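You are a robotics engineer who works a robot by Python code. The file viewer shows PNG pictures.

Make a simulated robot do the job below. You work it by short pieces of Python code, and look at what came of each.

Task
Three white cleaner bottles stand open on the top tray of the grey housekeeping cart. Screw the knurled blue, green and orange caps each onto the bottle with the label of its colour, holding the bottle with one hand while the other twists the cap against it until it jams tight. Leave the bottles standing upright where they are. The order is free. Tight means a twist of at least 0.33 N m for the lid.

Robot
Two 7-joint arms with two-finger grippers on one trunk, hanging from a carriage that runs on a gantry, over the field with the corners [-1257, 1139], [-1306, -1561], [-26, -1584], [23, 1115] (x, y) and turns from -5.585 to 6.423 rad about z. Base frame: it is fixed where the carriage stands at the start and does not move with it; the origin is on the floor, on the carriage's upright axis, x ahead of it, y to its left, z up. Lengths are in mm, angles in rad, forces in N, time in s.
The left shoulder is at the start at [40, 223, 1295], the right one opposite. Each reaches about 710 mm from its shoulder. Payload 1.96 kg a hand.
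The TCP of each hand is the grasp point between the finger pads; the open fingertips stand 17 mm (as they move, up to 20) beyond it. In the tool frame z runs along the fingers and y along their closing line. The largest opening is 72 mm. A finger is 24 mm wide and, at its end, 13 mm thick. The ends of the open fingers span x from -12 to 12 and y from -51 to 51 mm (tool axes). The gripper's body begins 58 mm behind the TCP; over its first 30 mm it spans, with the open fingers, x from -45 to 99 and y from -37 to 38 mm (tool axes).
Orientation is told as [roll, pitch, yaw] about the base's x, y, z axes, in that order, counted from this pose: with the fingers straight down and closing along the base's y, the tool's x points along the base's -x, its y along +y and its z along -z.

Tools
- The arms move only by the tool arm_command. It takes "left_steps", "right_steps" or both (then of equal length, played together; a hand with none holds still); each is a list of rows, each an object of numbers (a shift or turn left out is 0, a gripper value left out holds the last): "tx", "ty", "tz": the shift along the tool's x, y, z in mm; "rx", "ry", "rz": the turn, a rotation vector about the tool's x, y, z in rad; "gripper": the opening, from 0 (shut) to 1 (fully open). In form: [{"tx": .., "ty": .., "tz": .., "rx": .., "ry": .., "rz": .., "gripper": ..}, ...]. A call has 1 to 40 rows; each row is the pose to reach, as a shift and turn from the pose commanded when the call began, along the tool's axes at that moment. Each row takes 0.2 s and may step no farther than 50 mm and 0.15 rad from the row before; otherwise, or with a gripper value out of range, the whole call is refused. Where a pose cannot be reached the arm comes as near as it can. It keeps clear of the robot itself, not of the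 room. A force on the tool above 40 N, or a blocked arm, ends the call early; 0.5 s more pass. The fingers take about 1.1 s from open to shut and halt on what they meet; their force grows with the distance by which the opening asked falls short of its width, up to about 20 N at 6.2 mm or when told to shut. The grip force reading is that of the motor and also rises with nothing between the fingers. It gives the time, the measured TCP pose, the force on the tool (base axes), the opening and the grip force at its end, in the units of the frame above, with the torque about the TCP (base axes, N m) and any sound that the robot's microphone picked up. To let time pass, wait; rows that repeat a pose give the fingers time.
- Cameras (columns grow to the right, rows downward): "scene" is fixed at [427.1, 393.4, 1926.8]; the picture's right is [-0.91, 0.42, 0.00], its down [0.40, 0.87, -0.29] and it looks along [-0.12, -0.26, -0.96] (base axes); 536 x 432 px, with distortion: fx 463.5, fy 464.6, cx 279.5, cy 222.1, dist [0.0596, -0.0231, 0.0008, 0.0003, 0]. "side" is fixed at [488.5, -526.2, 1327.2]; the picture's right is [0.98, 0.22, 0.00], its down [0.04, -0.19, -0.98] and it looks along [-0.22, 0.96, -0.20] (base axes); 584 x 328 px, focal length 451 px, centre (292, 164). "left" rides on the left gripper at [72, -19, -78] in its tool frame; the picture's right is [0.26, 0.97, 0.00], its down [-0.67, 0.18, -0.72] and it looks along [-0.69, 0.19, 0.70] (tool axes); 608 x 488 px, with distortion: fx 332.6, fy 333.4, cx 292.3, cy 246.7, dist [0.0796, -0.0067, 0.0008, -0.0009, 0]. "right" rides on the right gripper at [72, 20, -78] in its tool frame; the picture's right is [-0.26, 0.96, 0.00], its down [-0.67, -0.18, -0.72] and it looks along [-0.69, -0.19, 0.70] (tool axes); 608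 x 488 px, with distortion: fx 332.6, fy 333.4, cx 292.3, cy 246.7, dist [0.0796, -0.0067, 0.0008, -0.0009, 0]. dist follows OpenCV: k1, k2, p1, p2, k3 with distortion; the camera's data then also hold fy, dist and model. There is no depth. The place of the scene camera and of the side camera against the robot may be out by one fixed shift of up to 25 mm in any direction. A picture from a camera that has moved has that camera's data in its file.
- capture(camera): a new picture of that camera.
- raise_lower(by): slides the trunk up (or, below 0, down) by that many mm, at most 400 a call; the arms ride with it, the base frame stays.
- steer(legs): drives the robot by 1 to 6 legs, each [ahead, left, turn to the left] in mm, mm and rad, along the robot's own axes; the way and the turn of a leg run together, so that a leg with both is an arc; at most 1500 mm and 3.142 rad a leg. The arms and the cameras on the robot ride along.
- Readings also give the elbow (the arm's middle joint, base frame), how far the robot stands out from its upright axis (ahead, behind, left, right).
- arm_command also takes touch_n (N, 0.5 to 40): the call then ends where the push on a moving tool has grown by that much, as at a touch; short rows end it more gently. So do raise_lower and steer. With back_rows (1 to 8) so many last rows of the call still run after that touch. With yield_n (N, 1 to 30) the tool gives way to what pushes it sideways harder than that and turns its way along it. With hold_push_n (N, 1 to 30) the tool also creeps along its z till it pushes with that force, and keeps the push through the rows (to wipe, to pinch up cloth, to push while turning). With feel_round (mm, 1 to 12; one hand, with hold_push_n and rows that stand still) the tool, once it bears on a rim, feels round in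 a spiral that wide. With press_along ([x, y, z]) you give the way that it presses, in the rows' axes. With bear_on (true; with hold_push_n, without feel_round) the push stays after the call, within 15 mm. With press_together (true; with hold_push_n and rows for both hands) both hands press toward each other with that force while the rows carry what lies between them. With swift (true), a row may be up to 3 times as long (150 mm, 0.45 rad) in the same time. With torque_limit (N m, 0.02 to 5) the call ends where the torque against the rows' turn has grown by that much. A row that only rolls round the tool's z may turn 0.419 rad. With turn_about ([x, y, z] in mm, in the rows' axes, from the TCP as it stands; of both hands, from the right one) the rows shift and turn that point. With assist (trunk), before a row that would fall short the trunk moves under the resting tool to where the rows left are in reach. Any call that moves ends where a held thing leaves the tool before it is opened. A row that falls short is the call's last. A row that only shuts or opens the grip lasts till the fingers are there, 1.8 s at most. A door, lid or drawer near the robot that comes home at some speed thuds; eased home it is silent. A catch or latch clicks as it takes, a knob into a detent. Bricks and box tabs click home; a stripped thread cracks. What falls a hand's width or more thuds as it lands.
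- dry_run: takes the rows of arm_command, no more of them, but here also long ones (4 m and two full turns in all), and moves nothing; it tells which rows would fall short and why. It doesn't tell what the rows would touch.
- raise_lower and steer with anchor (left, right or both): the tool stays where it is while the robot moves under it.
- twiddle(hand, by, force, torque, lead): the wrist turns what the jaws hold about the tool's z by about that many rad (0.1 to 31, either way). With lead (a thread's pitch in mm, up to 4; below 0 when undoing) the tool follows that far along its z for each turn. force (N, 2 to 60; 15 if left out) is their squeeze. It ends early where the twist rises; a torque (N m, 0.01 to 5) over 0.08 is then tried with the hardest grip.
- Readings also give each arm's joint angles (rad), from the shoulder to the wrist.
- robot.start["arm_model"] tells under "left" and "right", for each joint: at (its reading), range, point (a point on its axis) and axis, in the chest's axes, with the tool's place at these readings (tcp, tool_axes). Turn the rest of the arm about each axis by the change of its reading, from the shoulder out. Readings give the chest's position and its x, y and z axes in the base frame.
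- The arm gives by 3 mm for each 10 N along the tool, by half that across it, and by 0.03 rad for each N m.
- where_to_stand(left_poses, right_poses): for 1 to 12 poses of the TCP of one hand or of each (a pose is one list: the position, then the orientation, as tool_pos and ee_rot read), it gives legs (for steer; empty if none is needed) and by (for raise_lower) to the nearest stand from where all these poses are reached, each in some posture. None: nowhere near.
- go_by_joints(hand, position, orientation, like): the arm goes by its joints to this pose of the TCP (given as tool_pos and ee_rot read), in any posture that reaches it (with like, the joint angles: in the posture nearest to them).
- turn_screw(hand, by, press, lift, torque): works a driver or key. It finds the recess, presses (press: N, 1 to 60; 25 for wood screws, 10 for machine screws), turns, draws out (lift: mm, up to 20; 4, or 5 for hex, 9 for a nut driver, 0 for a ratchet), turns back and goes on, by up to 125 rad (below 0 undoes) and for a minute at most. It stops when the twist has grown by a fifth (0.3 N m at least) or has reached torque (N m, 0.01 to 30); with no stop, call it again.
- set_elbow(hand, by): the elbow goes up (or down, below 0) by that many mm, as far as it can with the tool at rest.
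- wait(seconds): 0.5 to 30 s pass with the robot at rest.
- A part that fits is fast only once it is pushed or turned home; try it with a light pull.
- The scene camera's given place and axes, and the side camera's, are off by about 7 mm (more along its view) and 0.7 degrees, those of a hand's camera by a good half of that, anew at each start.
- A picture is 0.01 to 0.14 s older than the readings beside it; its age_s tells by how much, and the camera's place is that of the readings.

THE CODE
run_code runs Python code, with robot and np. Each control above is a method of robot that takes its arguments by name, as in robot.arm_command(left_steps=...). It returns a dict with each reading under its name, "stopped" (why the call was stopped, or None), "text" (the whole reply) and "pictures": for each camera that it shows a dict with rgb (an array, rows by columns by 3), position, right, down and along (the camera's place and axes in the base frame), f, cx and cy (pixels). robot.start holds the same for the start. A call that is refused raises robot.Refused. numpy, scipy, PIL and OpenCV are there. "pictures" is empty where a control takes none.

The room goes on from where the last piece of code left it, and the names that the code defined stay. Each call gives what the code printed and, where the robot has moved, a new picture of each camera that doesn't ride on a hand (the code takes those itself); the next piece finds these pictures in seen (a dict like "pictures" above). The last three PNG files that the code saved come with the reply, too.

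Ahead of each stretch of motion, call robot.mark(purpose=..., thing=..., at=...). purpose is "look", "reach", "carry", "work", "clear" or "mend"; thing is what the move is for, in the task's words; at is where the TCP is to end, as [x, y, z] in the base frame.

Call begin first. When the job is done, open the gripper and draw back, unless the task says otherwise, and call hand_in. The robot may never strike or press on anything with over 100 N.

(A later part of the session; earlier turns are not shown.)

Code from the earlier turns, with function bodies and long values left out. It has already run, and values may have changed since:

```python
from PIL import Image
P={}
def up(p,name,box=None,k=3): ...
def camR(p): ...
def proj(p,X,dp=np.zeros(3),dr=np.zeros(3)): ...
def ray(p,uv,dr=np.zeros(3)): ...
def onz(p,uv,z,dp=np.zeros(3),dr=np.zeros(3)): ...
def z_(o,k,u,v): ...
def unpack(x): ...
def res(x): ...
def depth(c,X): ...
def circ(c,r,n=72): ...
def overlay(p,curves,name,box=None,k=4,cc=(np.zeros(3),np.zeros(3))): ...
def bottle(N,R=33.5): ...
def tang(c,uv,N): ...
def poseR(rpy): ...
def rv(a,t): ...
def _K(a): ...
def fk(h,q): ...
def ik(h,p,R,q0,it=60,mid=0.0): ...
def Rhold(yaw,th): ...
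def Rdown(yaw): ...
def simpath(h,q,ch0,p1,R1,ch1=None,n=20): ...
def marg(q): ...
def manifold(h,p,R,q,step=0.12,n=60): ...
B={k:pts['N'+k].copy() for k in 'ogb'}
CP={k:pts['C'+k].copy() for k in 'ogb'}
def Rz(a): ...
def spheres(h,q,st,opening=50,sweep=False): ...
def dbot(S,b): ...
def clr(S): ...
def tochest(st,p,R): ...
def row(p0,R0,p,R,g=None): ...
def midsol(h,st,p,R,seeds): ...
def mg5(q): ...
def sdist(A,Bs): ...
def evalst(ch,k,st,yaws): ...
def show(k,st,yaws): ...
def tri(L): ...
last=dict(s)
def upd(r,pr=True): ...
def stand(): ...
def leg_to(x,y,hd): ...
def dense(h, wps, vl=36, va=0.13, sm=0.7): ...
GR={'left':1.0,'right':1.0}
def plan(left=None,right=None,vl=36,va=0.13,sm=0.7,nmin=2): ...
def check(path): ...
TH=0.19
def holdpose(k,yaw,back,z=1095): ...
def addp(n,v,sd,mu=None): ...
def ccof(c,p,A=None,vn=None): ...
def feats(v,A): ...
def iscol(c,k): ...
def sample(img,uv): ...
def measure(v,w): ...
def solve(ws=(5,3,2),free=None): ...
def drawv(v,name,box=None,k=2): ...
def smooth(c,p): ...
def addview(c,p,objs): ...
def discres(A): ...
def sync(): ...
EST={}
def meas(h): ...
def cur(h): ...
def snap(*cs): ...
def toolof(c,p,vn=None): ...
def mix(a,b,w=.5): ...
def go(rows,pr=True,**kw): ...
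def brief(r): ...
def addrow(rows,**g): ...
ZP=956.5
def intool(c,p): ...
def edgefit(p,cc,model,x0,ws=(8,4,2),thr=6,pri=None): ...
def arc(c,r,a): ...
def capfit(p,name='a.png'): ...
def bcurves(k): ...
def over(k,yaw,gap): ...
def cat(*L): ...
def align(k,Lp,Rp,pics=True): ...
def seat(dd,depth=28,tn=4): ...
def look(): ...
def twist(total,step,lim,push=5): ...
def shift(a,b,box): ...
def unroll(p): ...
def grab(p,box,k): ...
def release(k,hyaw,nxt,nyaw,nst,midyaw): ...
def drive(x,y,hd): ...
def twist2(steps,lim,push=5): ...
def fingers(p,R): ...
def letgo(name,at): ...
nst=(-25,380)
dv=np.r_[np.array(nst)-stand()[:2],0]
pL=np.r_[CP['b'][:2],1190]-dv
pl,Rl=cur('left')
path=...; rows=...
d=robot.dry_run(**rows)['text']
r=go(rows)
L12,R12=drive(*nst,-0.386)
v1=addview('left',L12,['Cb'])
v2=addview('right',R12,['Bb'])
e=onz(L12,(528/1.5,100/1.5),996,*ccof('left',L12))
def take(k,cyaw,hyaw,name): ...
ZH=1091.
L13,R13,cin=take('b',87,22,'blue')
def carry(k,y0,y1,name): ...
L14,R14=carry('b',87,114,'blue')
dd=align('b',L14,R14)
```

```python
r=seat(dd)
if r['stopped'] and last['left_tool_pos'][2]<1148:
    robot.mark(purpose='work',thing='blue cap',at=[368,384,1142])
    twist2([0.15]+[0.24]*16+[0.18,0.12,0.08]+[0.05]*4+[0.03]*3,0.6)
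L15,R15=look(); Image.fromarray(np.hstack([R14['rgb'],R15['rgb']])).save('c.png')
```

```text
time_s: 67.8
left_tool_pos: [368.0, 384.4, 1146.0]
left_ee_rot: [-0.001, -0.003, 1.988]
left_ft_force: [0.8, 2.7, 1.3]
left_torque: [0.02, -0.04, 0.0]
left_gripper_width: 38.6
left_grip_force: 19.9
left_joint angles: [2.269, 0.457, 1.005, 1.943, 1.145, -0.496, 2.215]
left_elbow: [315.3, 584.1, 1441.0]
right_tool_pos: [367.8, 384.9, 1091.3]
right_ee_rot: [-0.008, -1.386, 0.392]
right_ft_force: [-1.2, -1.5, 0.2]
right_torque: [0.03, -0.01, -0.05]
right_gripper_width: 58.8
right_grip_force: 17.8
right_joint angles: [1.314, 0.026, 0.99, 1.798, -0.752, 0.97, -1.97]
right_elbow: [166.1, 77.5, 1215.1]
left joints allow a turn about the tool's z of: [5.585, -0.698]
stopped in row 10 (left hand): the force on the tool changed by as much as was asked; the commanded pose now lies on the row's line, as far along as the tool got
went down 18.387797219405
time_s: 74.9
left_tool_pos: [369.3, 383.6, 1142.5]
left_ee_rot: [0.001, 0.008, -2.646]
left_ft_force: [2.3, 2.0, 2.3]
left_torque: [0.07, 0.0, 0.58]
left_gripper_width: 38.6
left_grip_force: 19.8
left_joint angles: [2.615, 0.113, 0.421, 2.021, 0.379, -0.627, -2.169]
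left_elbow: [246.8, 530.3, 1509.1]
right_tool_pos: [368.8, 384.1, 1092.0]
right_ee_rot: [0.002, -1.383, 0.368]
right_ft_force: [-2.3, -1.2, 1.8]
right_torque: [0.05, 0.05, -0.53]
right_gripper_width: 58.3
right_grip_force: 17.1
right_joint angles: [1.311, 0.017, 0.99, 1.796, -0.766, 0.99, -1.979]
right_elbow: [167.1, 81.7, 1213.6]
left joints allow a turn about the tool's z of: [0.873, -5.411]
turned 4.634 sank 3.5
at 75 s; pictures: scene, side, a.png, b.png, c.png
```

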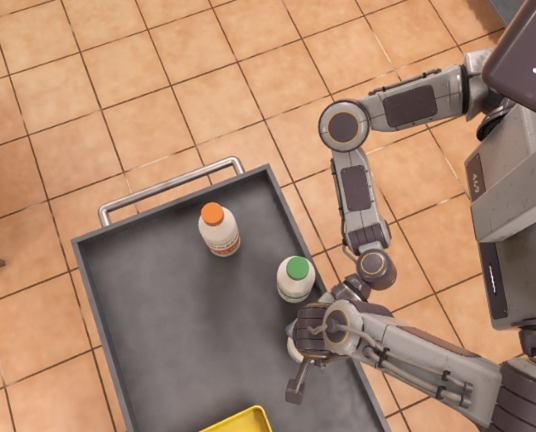

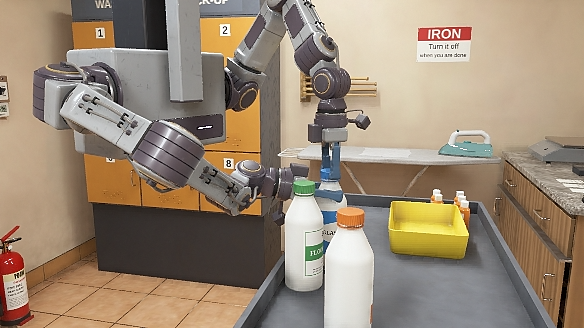

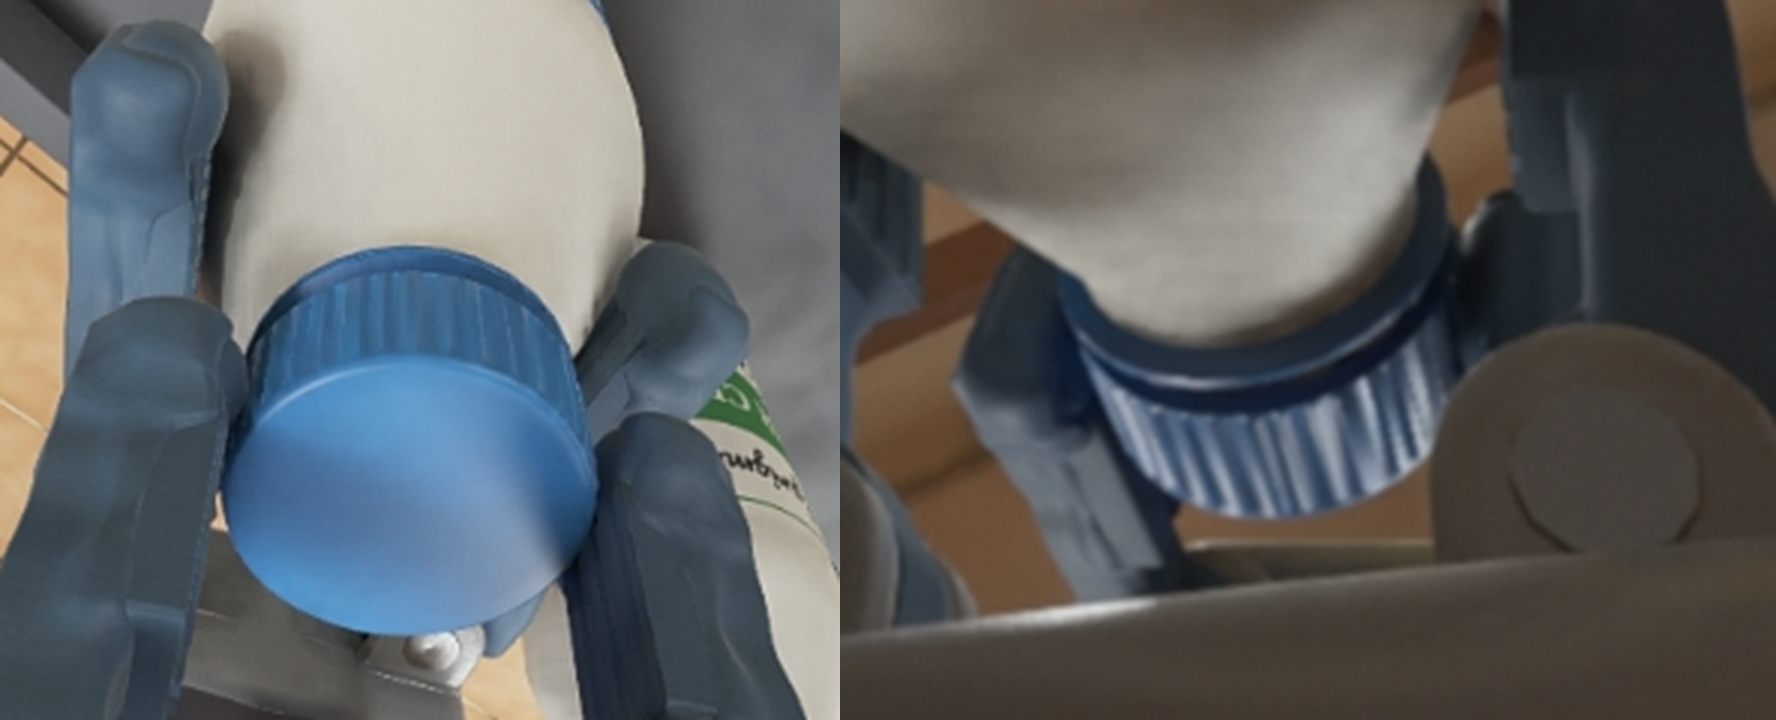

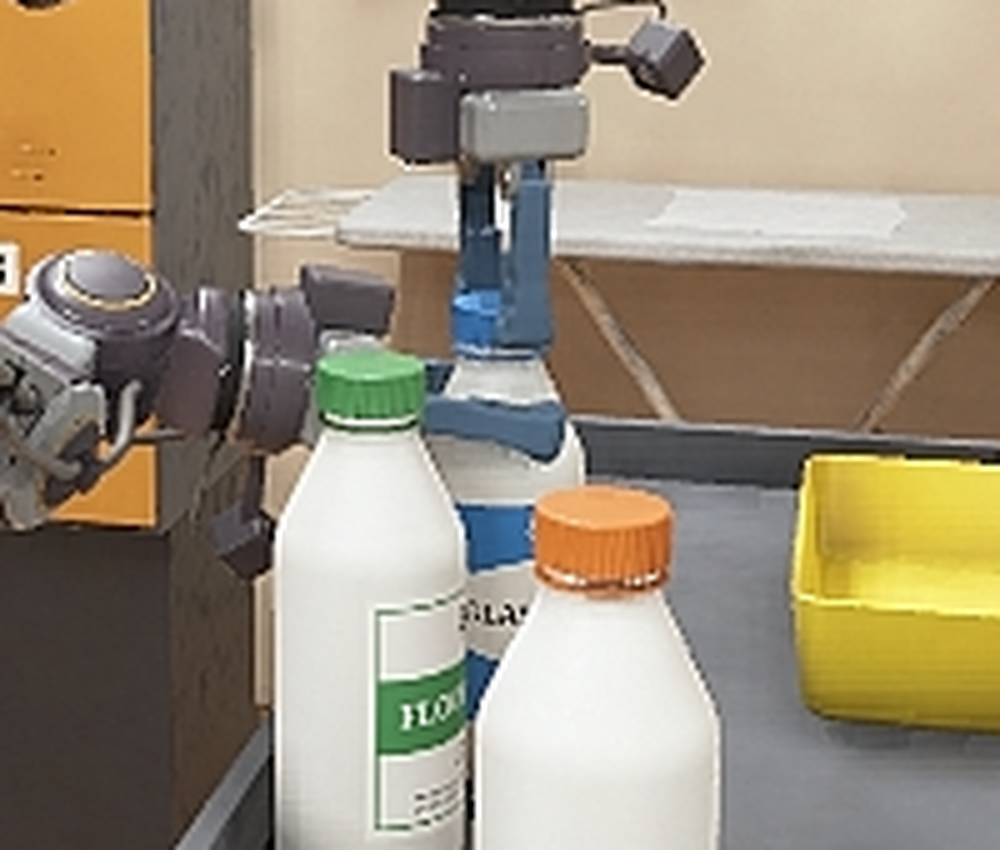

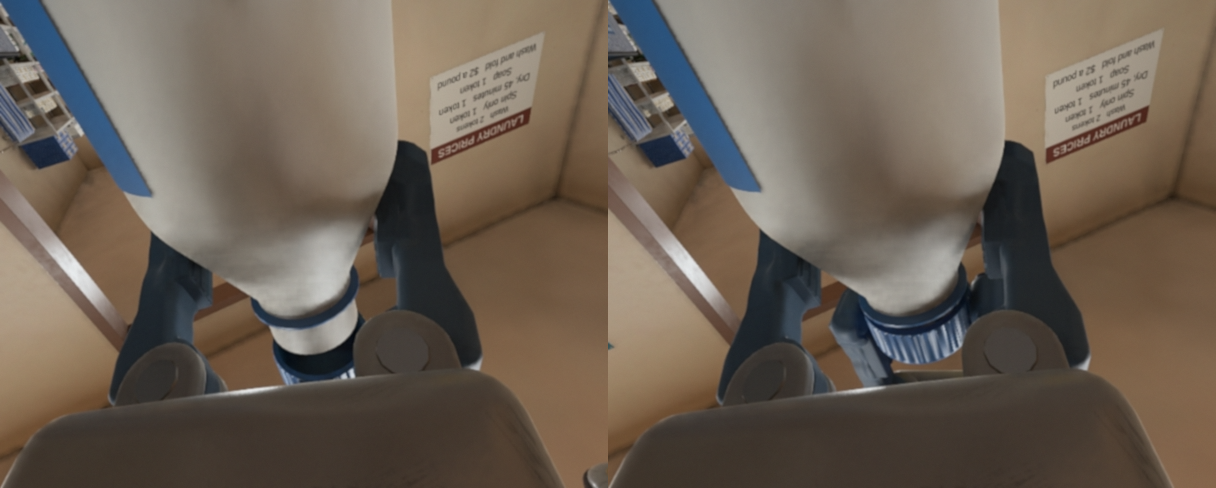

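```python
pL=np.array([368,450,1260.])
letgo('blue',pL)
pl,Rl=cur('left')
rows,path=plan(left=[(pl+[0,0,45],Rl),(pL,Rl,1.0)],right=[holdpose('b',22,120,ZH)],vl=28)
check(path); print(min(dbot(fingers(*m),B['g']).min() for m in path['right'])); d=robot.dry_run(**rows)['text']; print(d); assert 'every row' in d
go(rows)
S,Sc,Rp=snap('side','scene','right')
Image.fromarray(np.hstack([grab(p,(270,160,480,328),4) for p in (P['side'],S)])).save('a.png')
Image.fromarray(np.hstack([grab(p,(160,190,350,432),4) for p in (P['scene'],Sc)])).save('b.png')
up(Rp,'c.png',None,1.5)
```

```text
51.4 71.8 None
ikerr 4.9 clr L,R,LR [46. 22. 62.] {'left': array([ 2.967,  0.314,  0.417,  2.016,  0.684, -0.981, -2.499]), 'right': array([ 0.983,  0.224,  0.966,  2.303, -1.466,  0.846, -3.002])}
19.915810535196005
right hand would fall short: row 8 (row 8: joint 5, 7 at its end (1 is at the shoulder); short by 6.0 mm and 0.0 rad; another posture of the arm reaches the last pose; with assist the robot looks for a place from which the rows are in reach)
Traceback (most recent call last):
  File "code38", line 6, in <module>
    check(path); print(min(dbot(fingers(*m),B['g']).min() for m in path['right'])); d=robot.dry_run(**rows)['text']; print(d); assert 'every row' in d
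                                                                                                                                      ^^^^^^^^^^^^^^^^
AssertionError
at 76 s; pictures: scene, side
```

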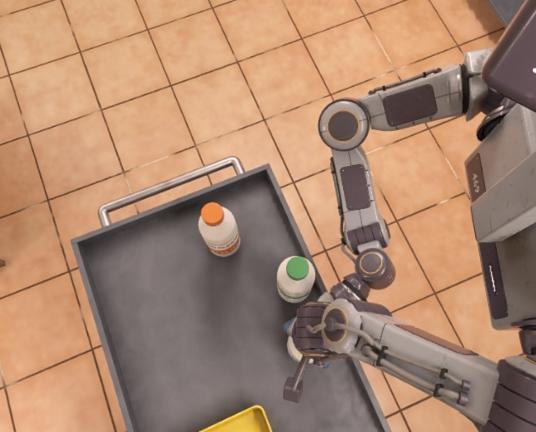

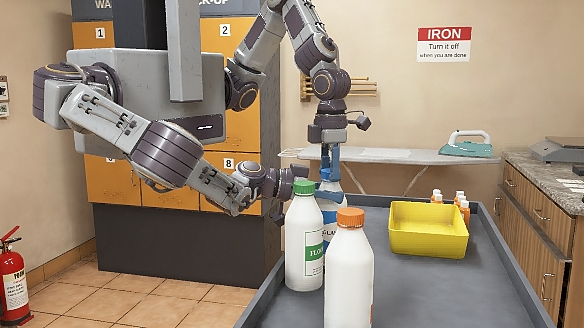

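```python
pL=np.array([385,450,1250.])
rows,path=plan(left=[(pl+[0,0,45],Rl),(pL,Rl,1.0)],right=[holdpose('b',22,60,ZH),([240,345,1115],Rhold(np.radians(39),TH))],vl=28)
check(path); c=min(dbot(fingers(*m),B['g']).min() for m in path['right']); print(c); d=robot.dry_run(**rows)['text']; print(d); assert 'every row' in d and c>12
robot.mark(purpose='clear',thing='blue cap and bottle',at=list(map(float,pL)))
go(rows)
S,Sc,Rp=snap('side','scene','right')
Image.fromarray(np.hstack([grab(p,(270,160,480,328),4) for p in (P['side'],S)])).save('a.png')
Image.fromarray(np.hstack([grab(p,(160,190,350,432),4) for p in (P['scene'],Sc)])).save('b.png')
up(Rp,'c.png',None,1.5)
```

```text
ikerr 0.0 clr L,R,LR [46. 22. 62.] {'left': array([ 2.954,  0.199,  0.256,  1.982,  0.445, -0.982, -2.444]), 'right': array([ 1.495,  0.162,  0.54 ,  2.383, -1.338,  0.743, -2.432])}
23.509475268987366
every row is in reach
time_s: 78.4
left_tool_pos: [384.7, 448.5, 1250.5]
left_ee_rot: [0.001, 0.003, -2.67]
left_ft_force: [-0.6, 0.1, 0.6]
left_torque: [-0.02, 0.0, -0.01]
left_gripper_width: 72.1
left_grip_force: 0.0
left_joint angles: [2.955, 0.199, 0.246, 1.986, 0.429, -0.972, -2.436]
left_elbow: [182.6, 581.2, 1542.4]
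right_tool_pos: [240.4, 345.5, 1115.3]
right_ee_rot: [-0.018, -1.38, 0.697]
right_ft_force: [-0.1, 0.0, -0.7]
right_torque: [0.0, 0.03, -0.01]
right_gripper_width: 71.8
right_grip_force: 0.0
right_joint angles: [1.429, 0.264, 0.648, 2.375, -1.183, 0.728, -2.429]
right_elbow: [140.9, 15.4, 1237.3]
left joints allow a turn about the tool's z of: [0.524, -5.76]
right joints allow a turn about the tool's z of: [5.585, -0.524]
at 78 s; pictures: scene, side, a.png, b.png, c.png
```

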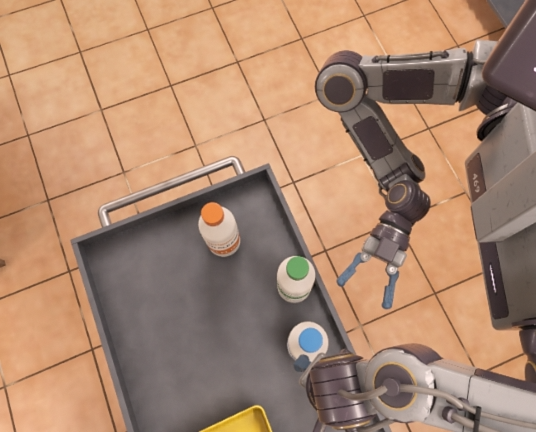

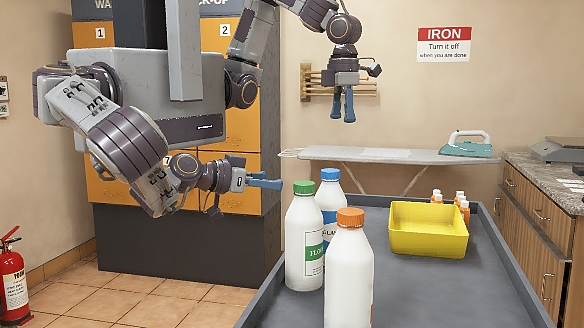

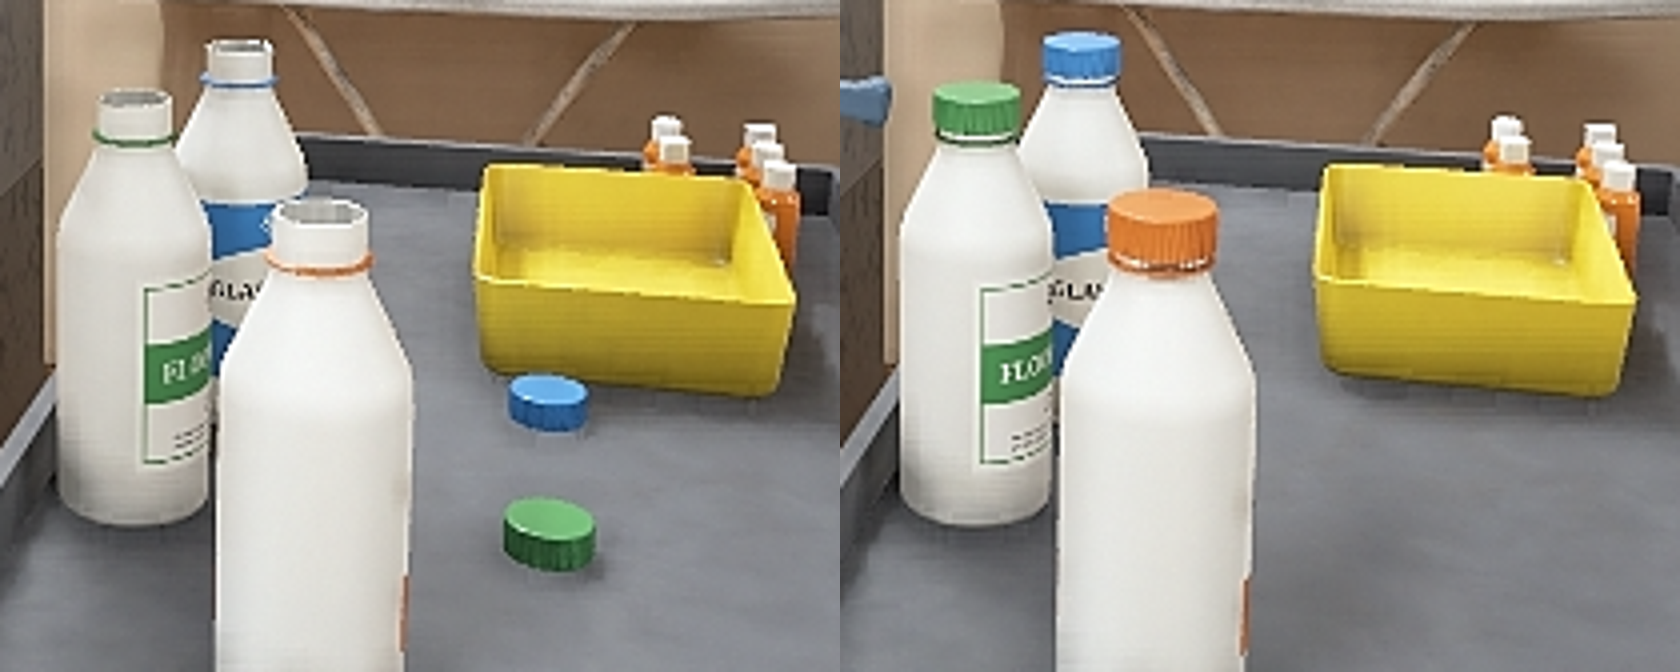

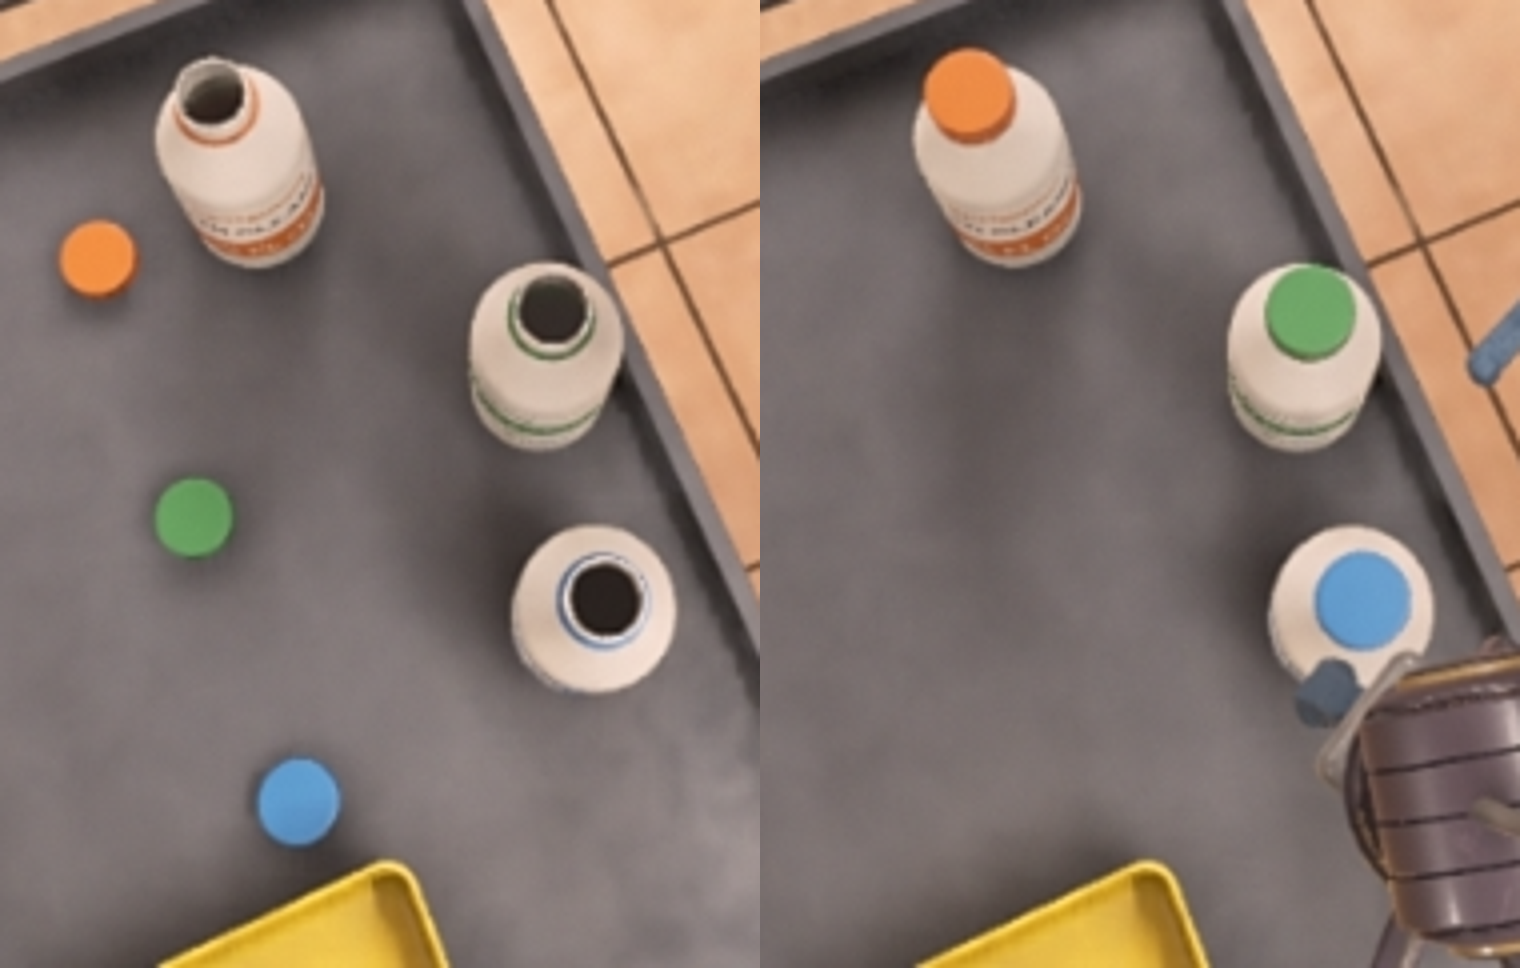

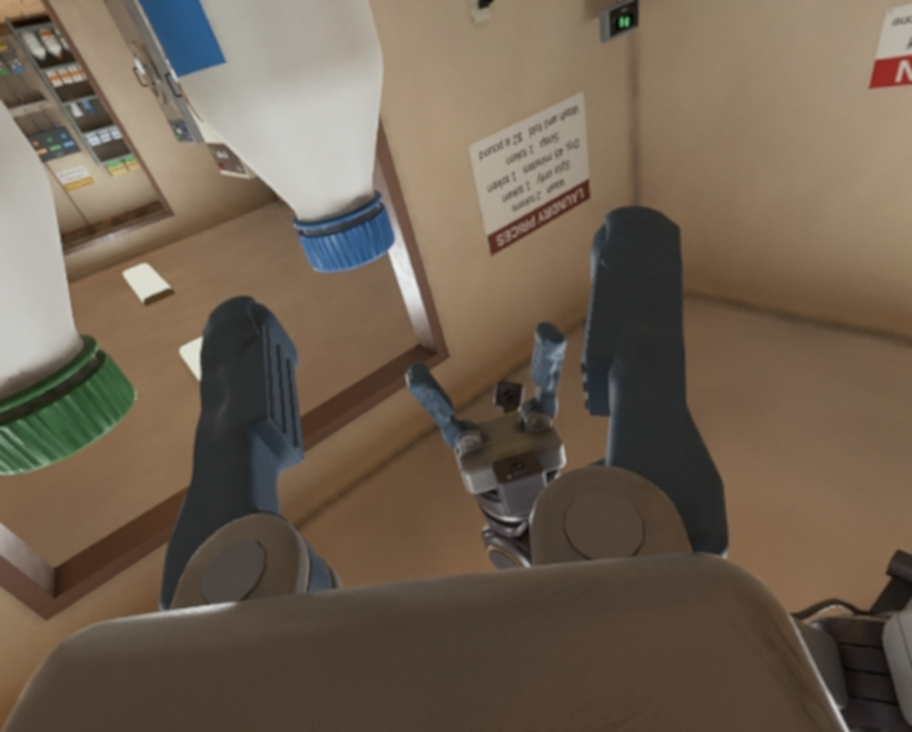

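Request:
hand_in()

```text
Handed in.
```

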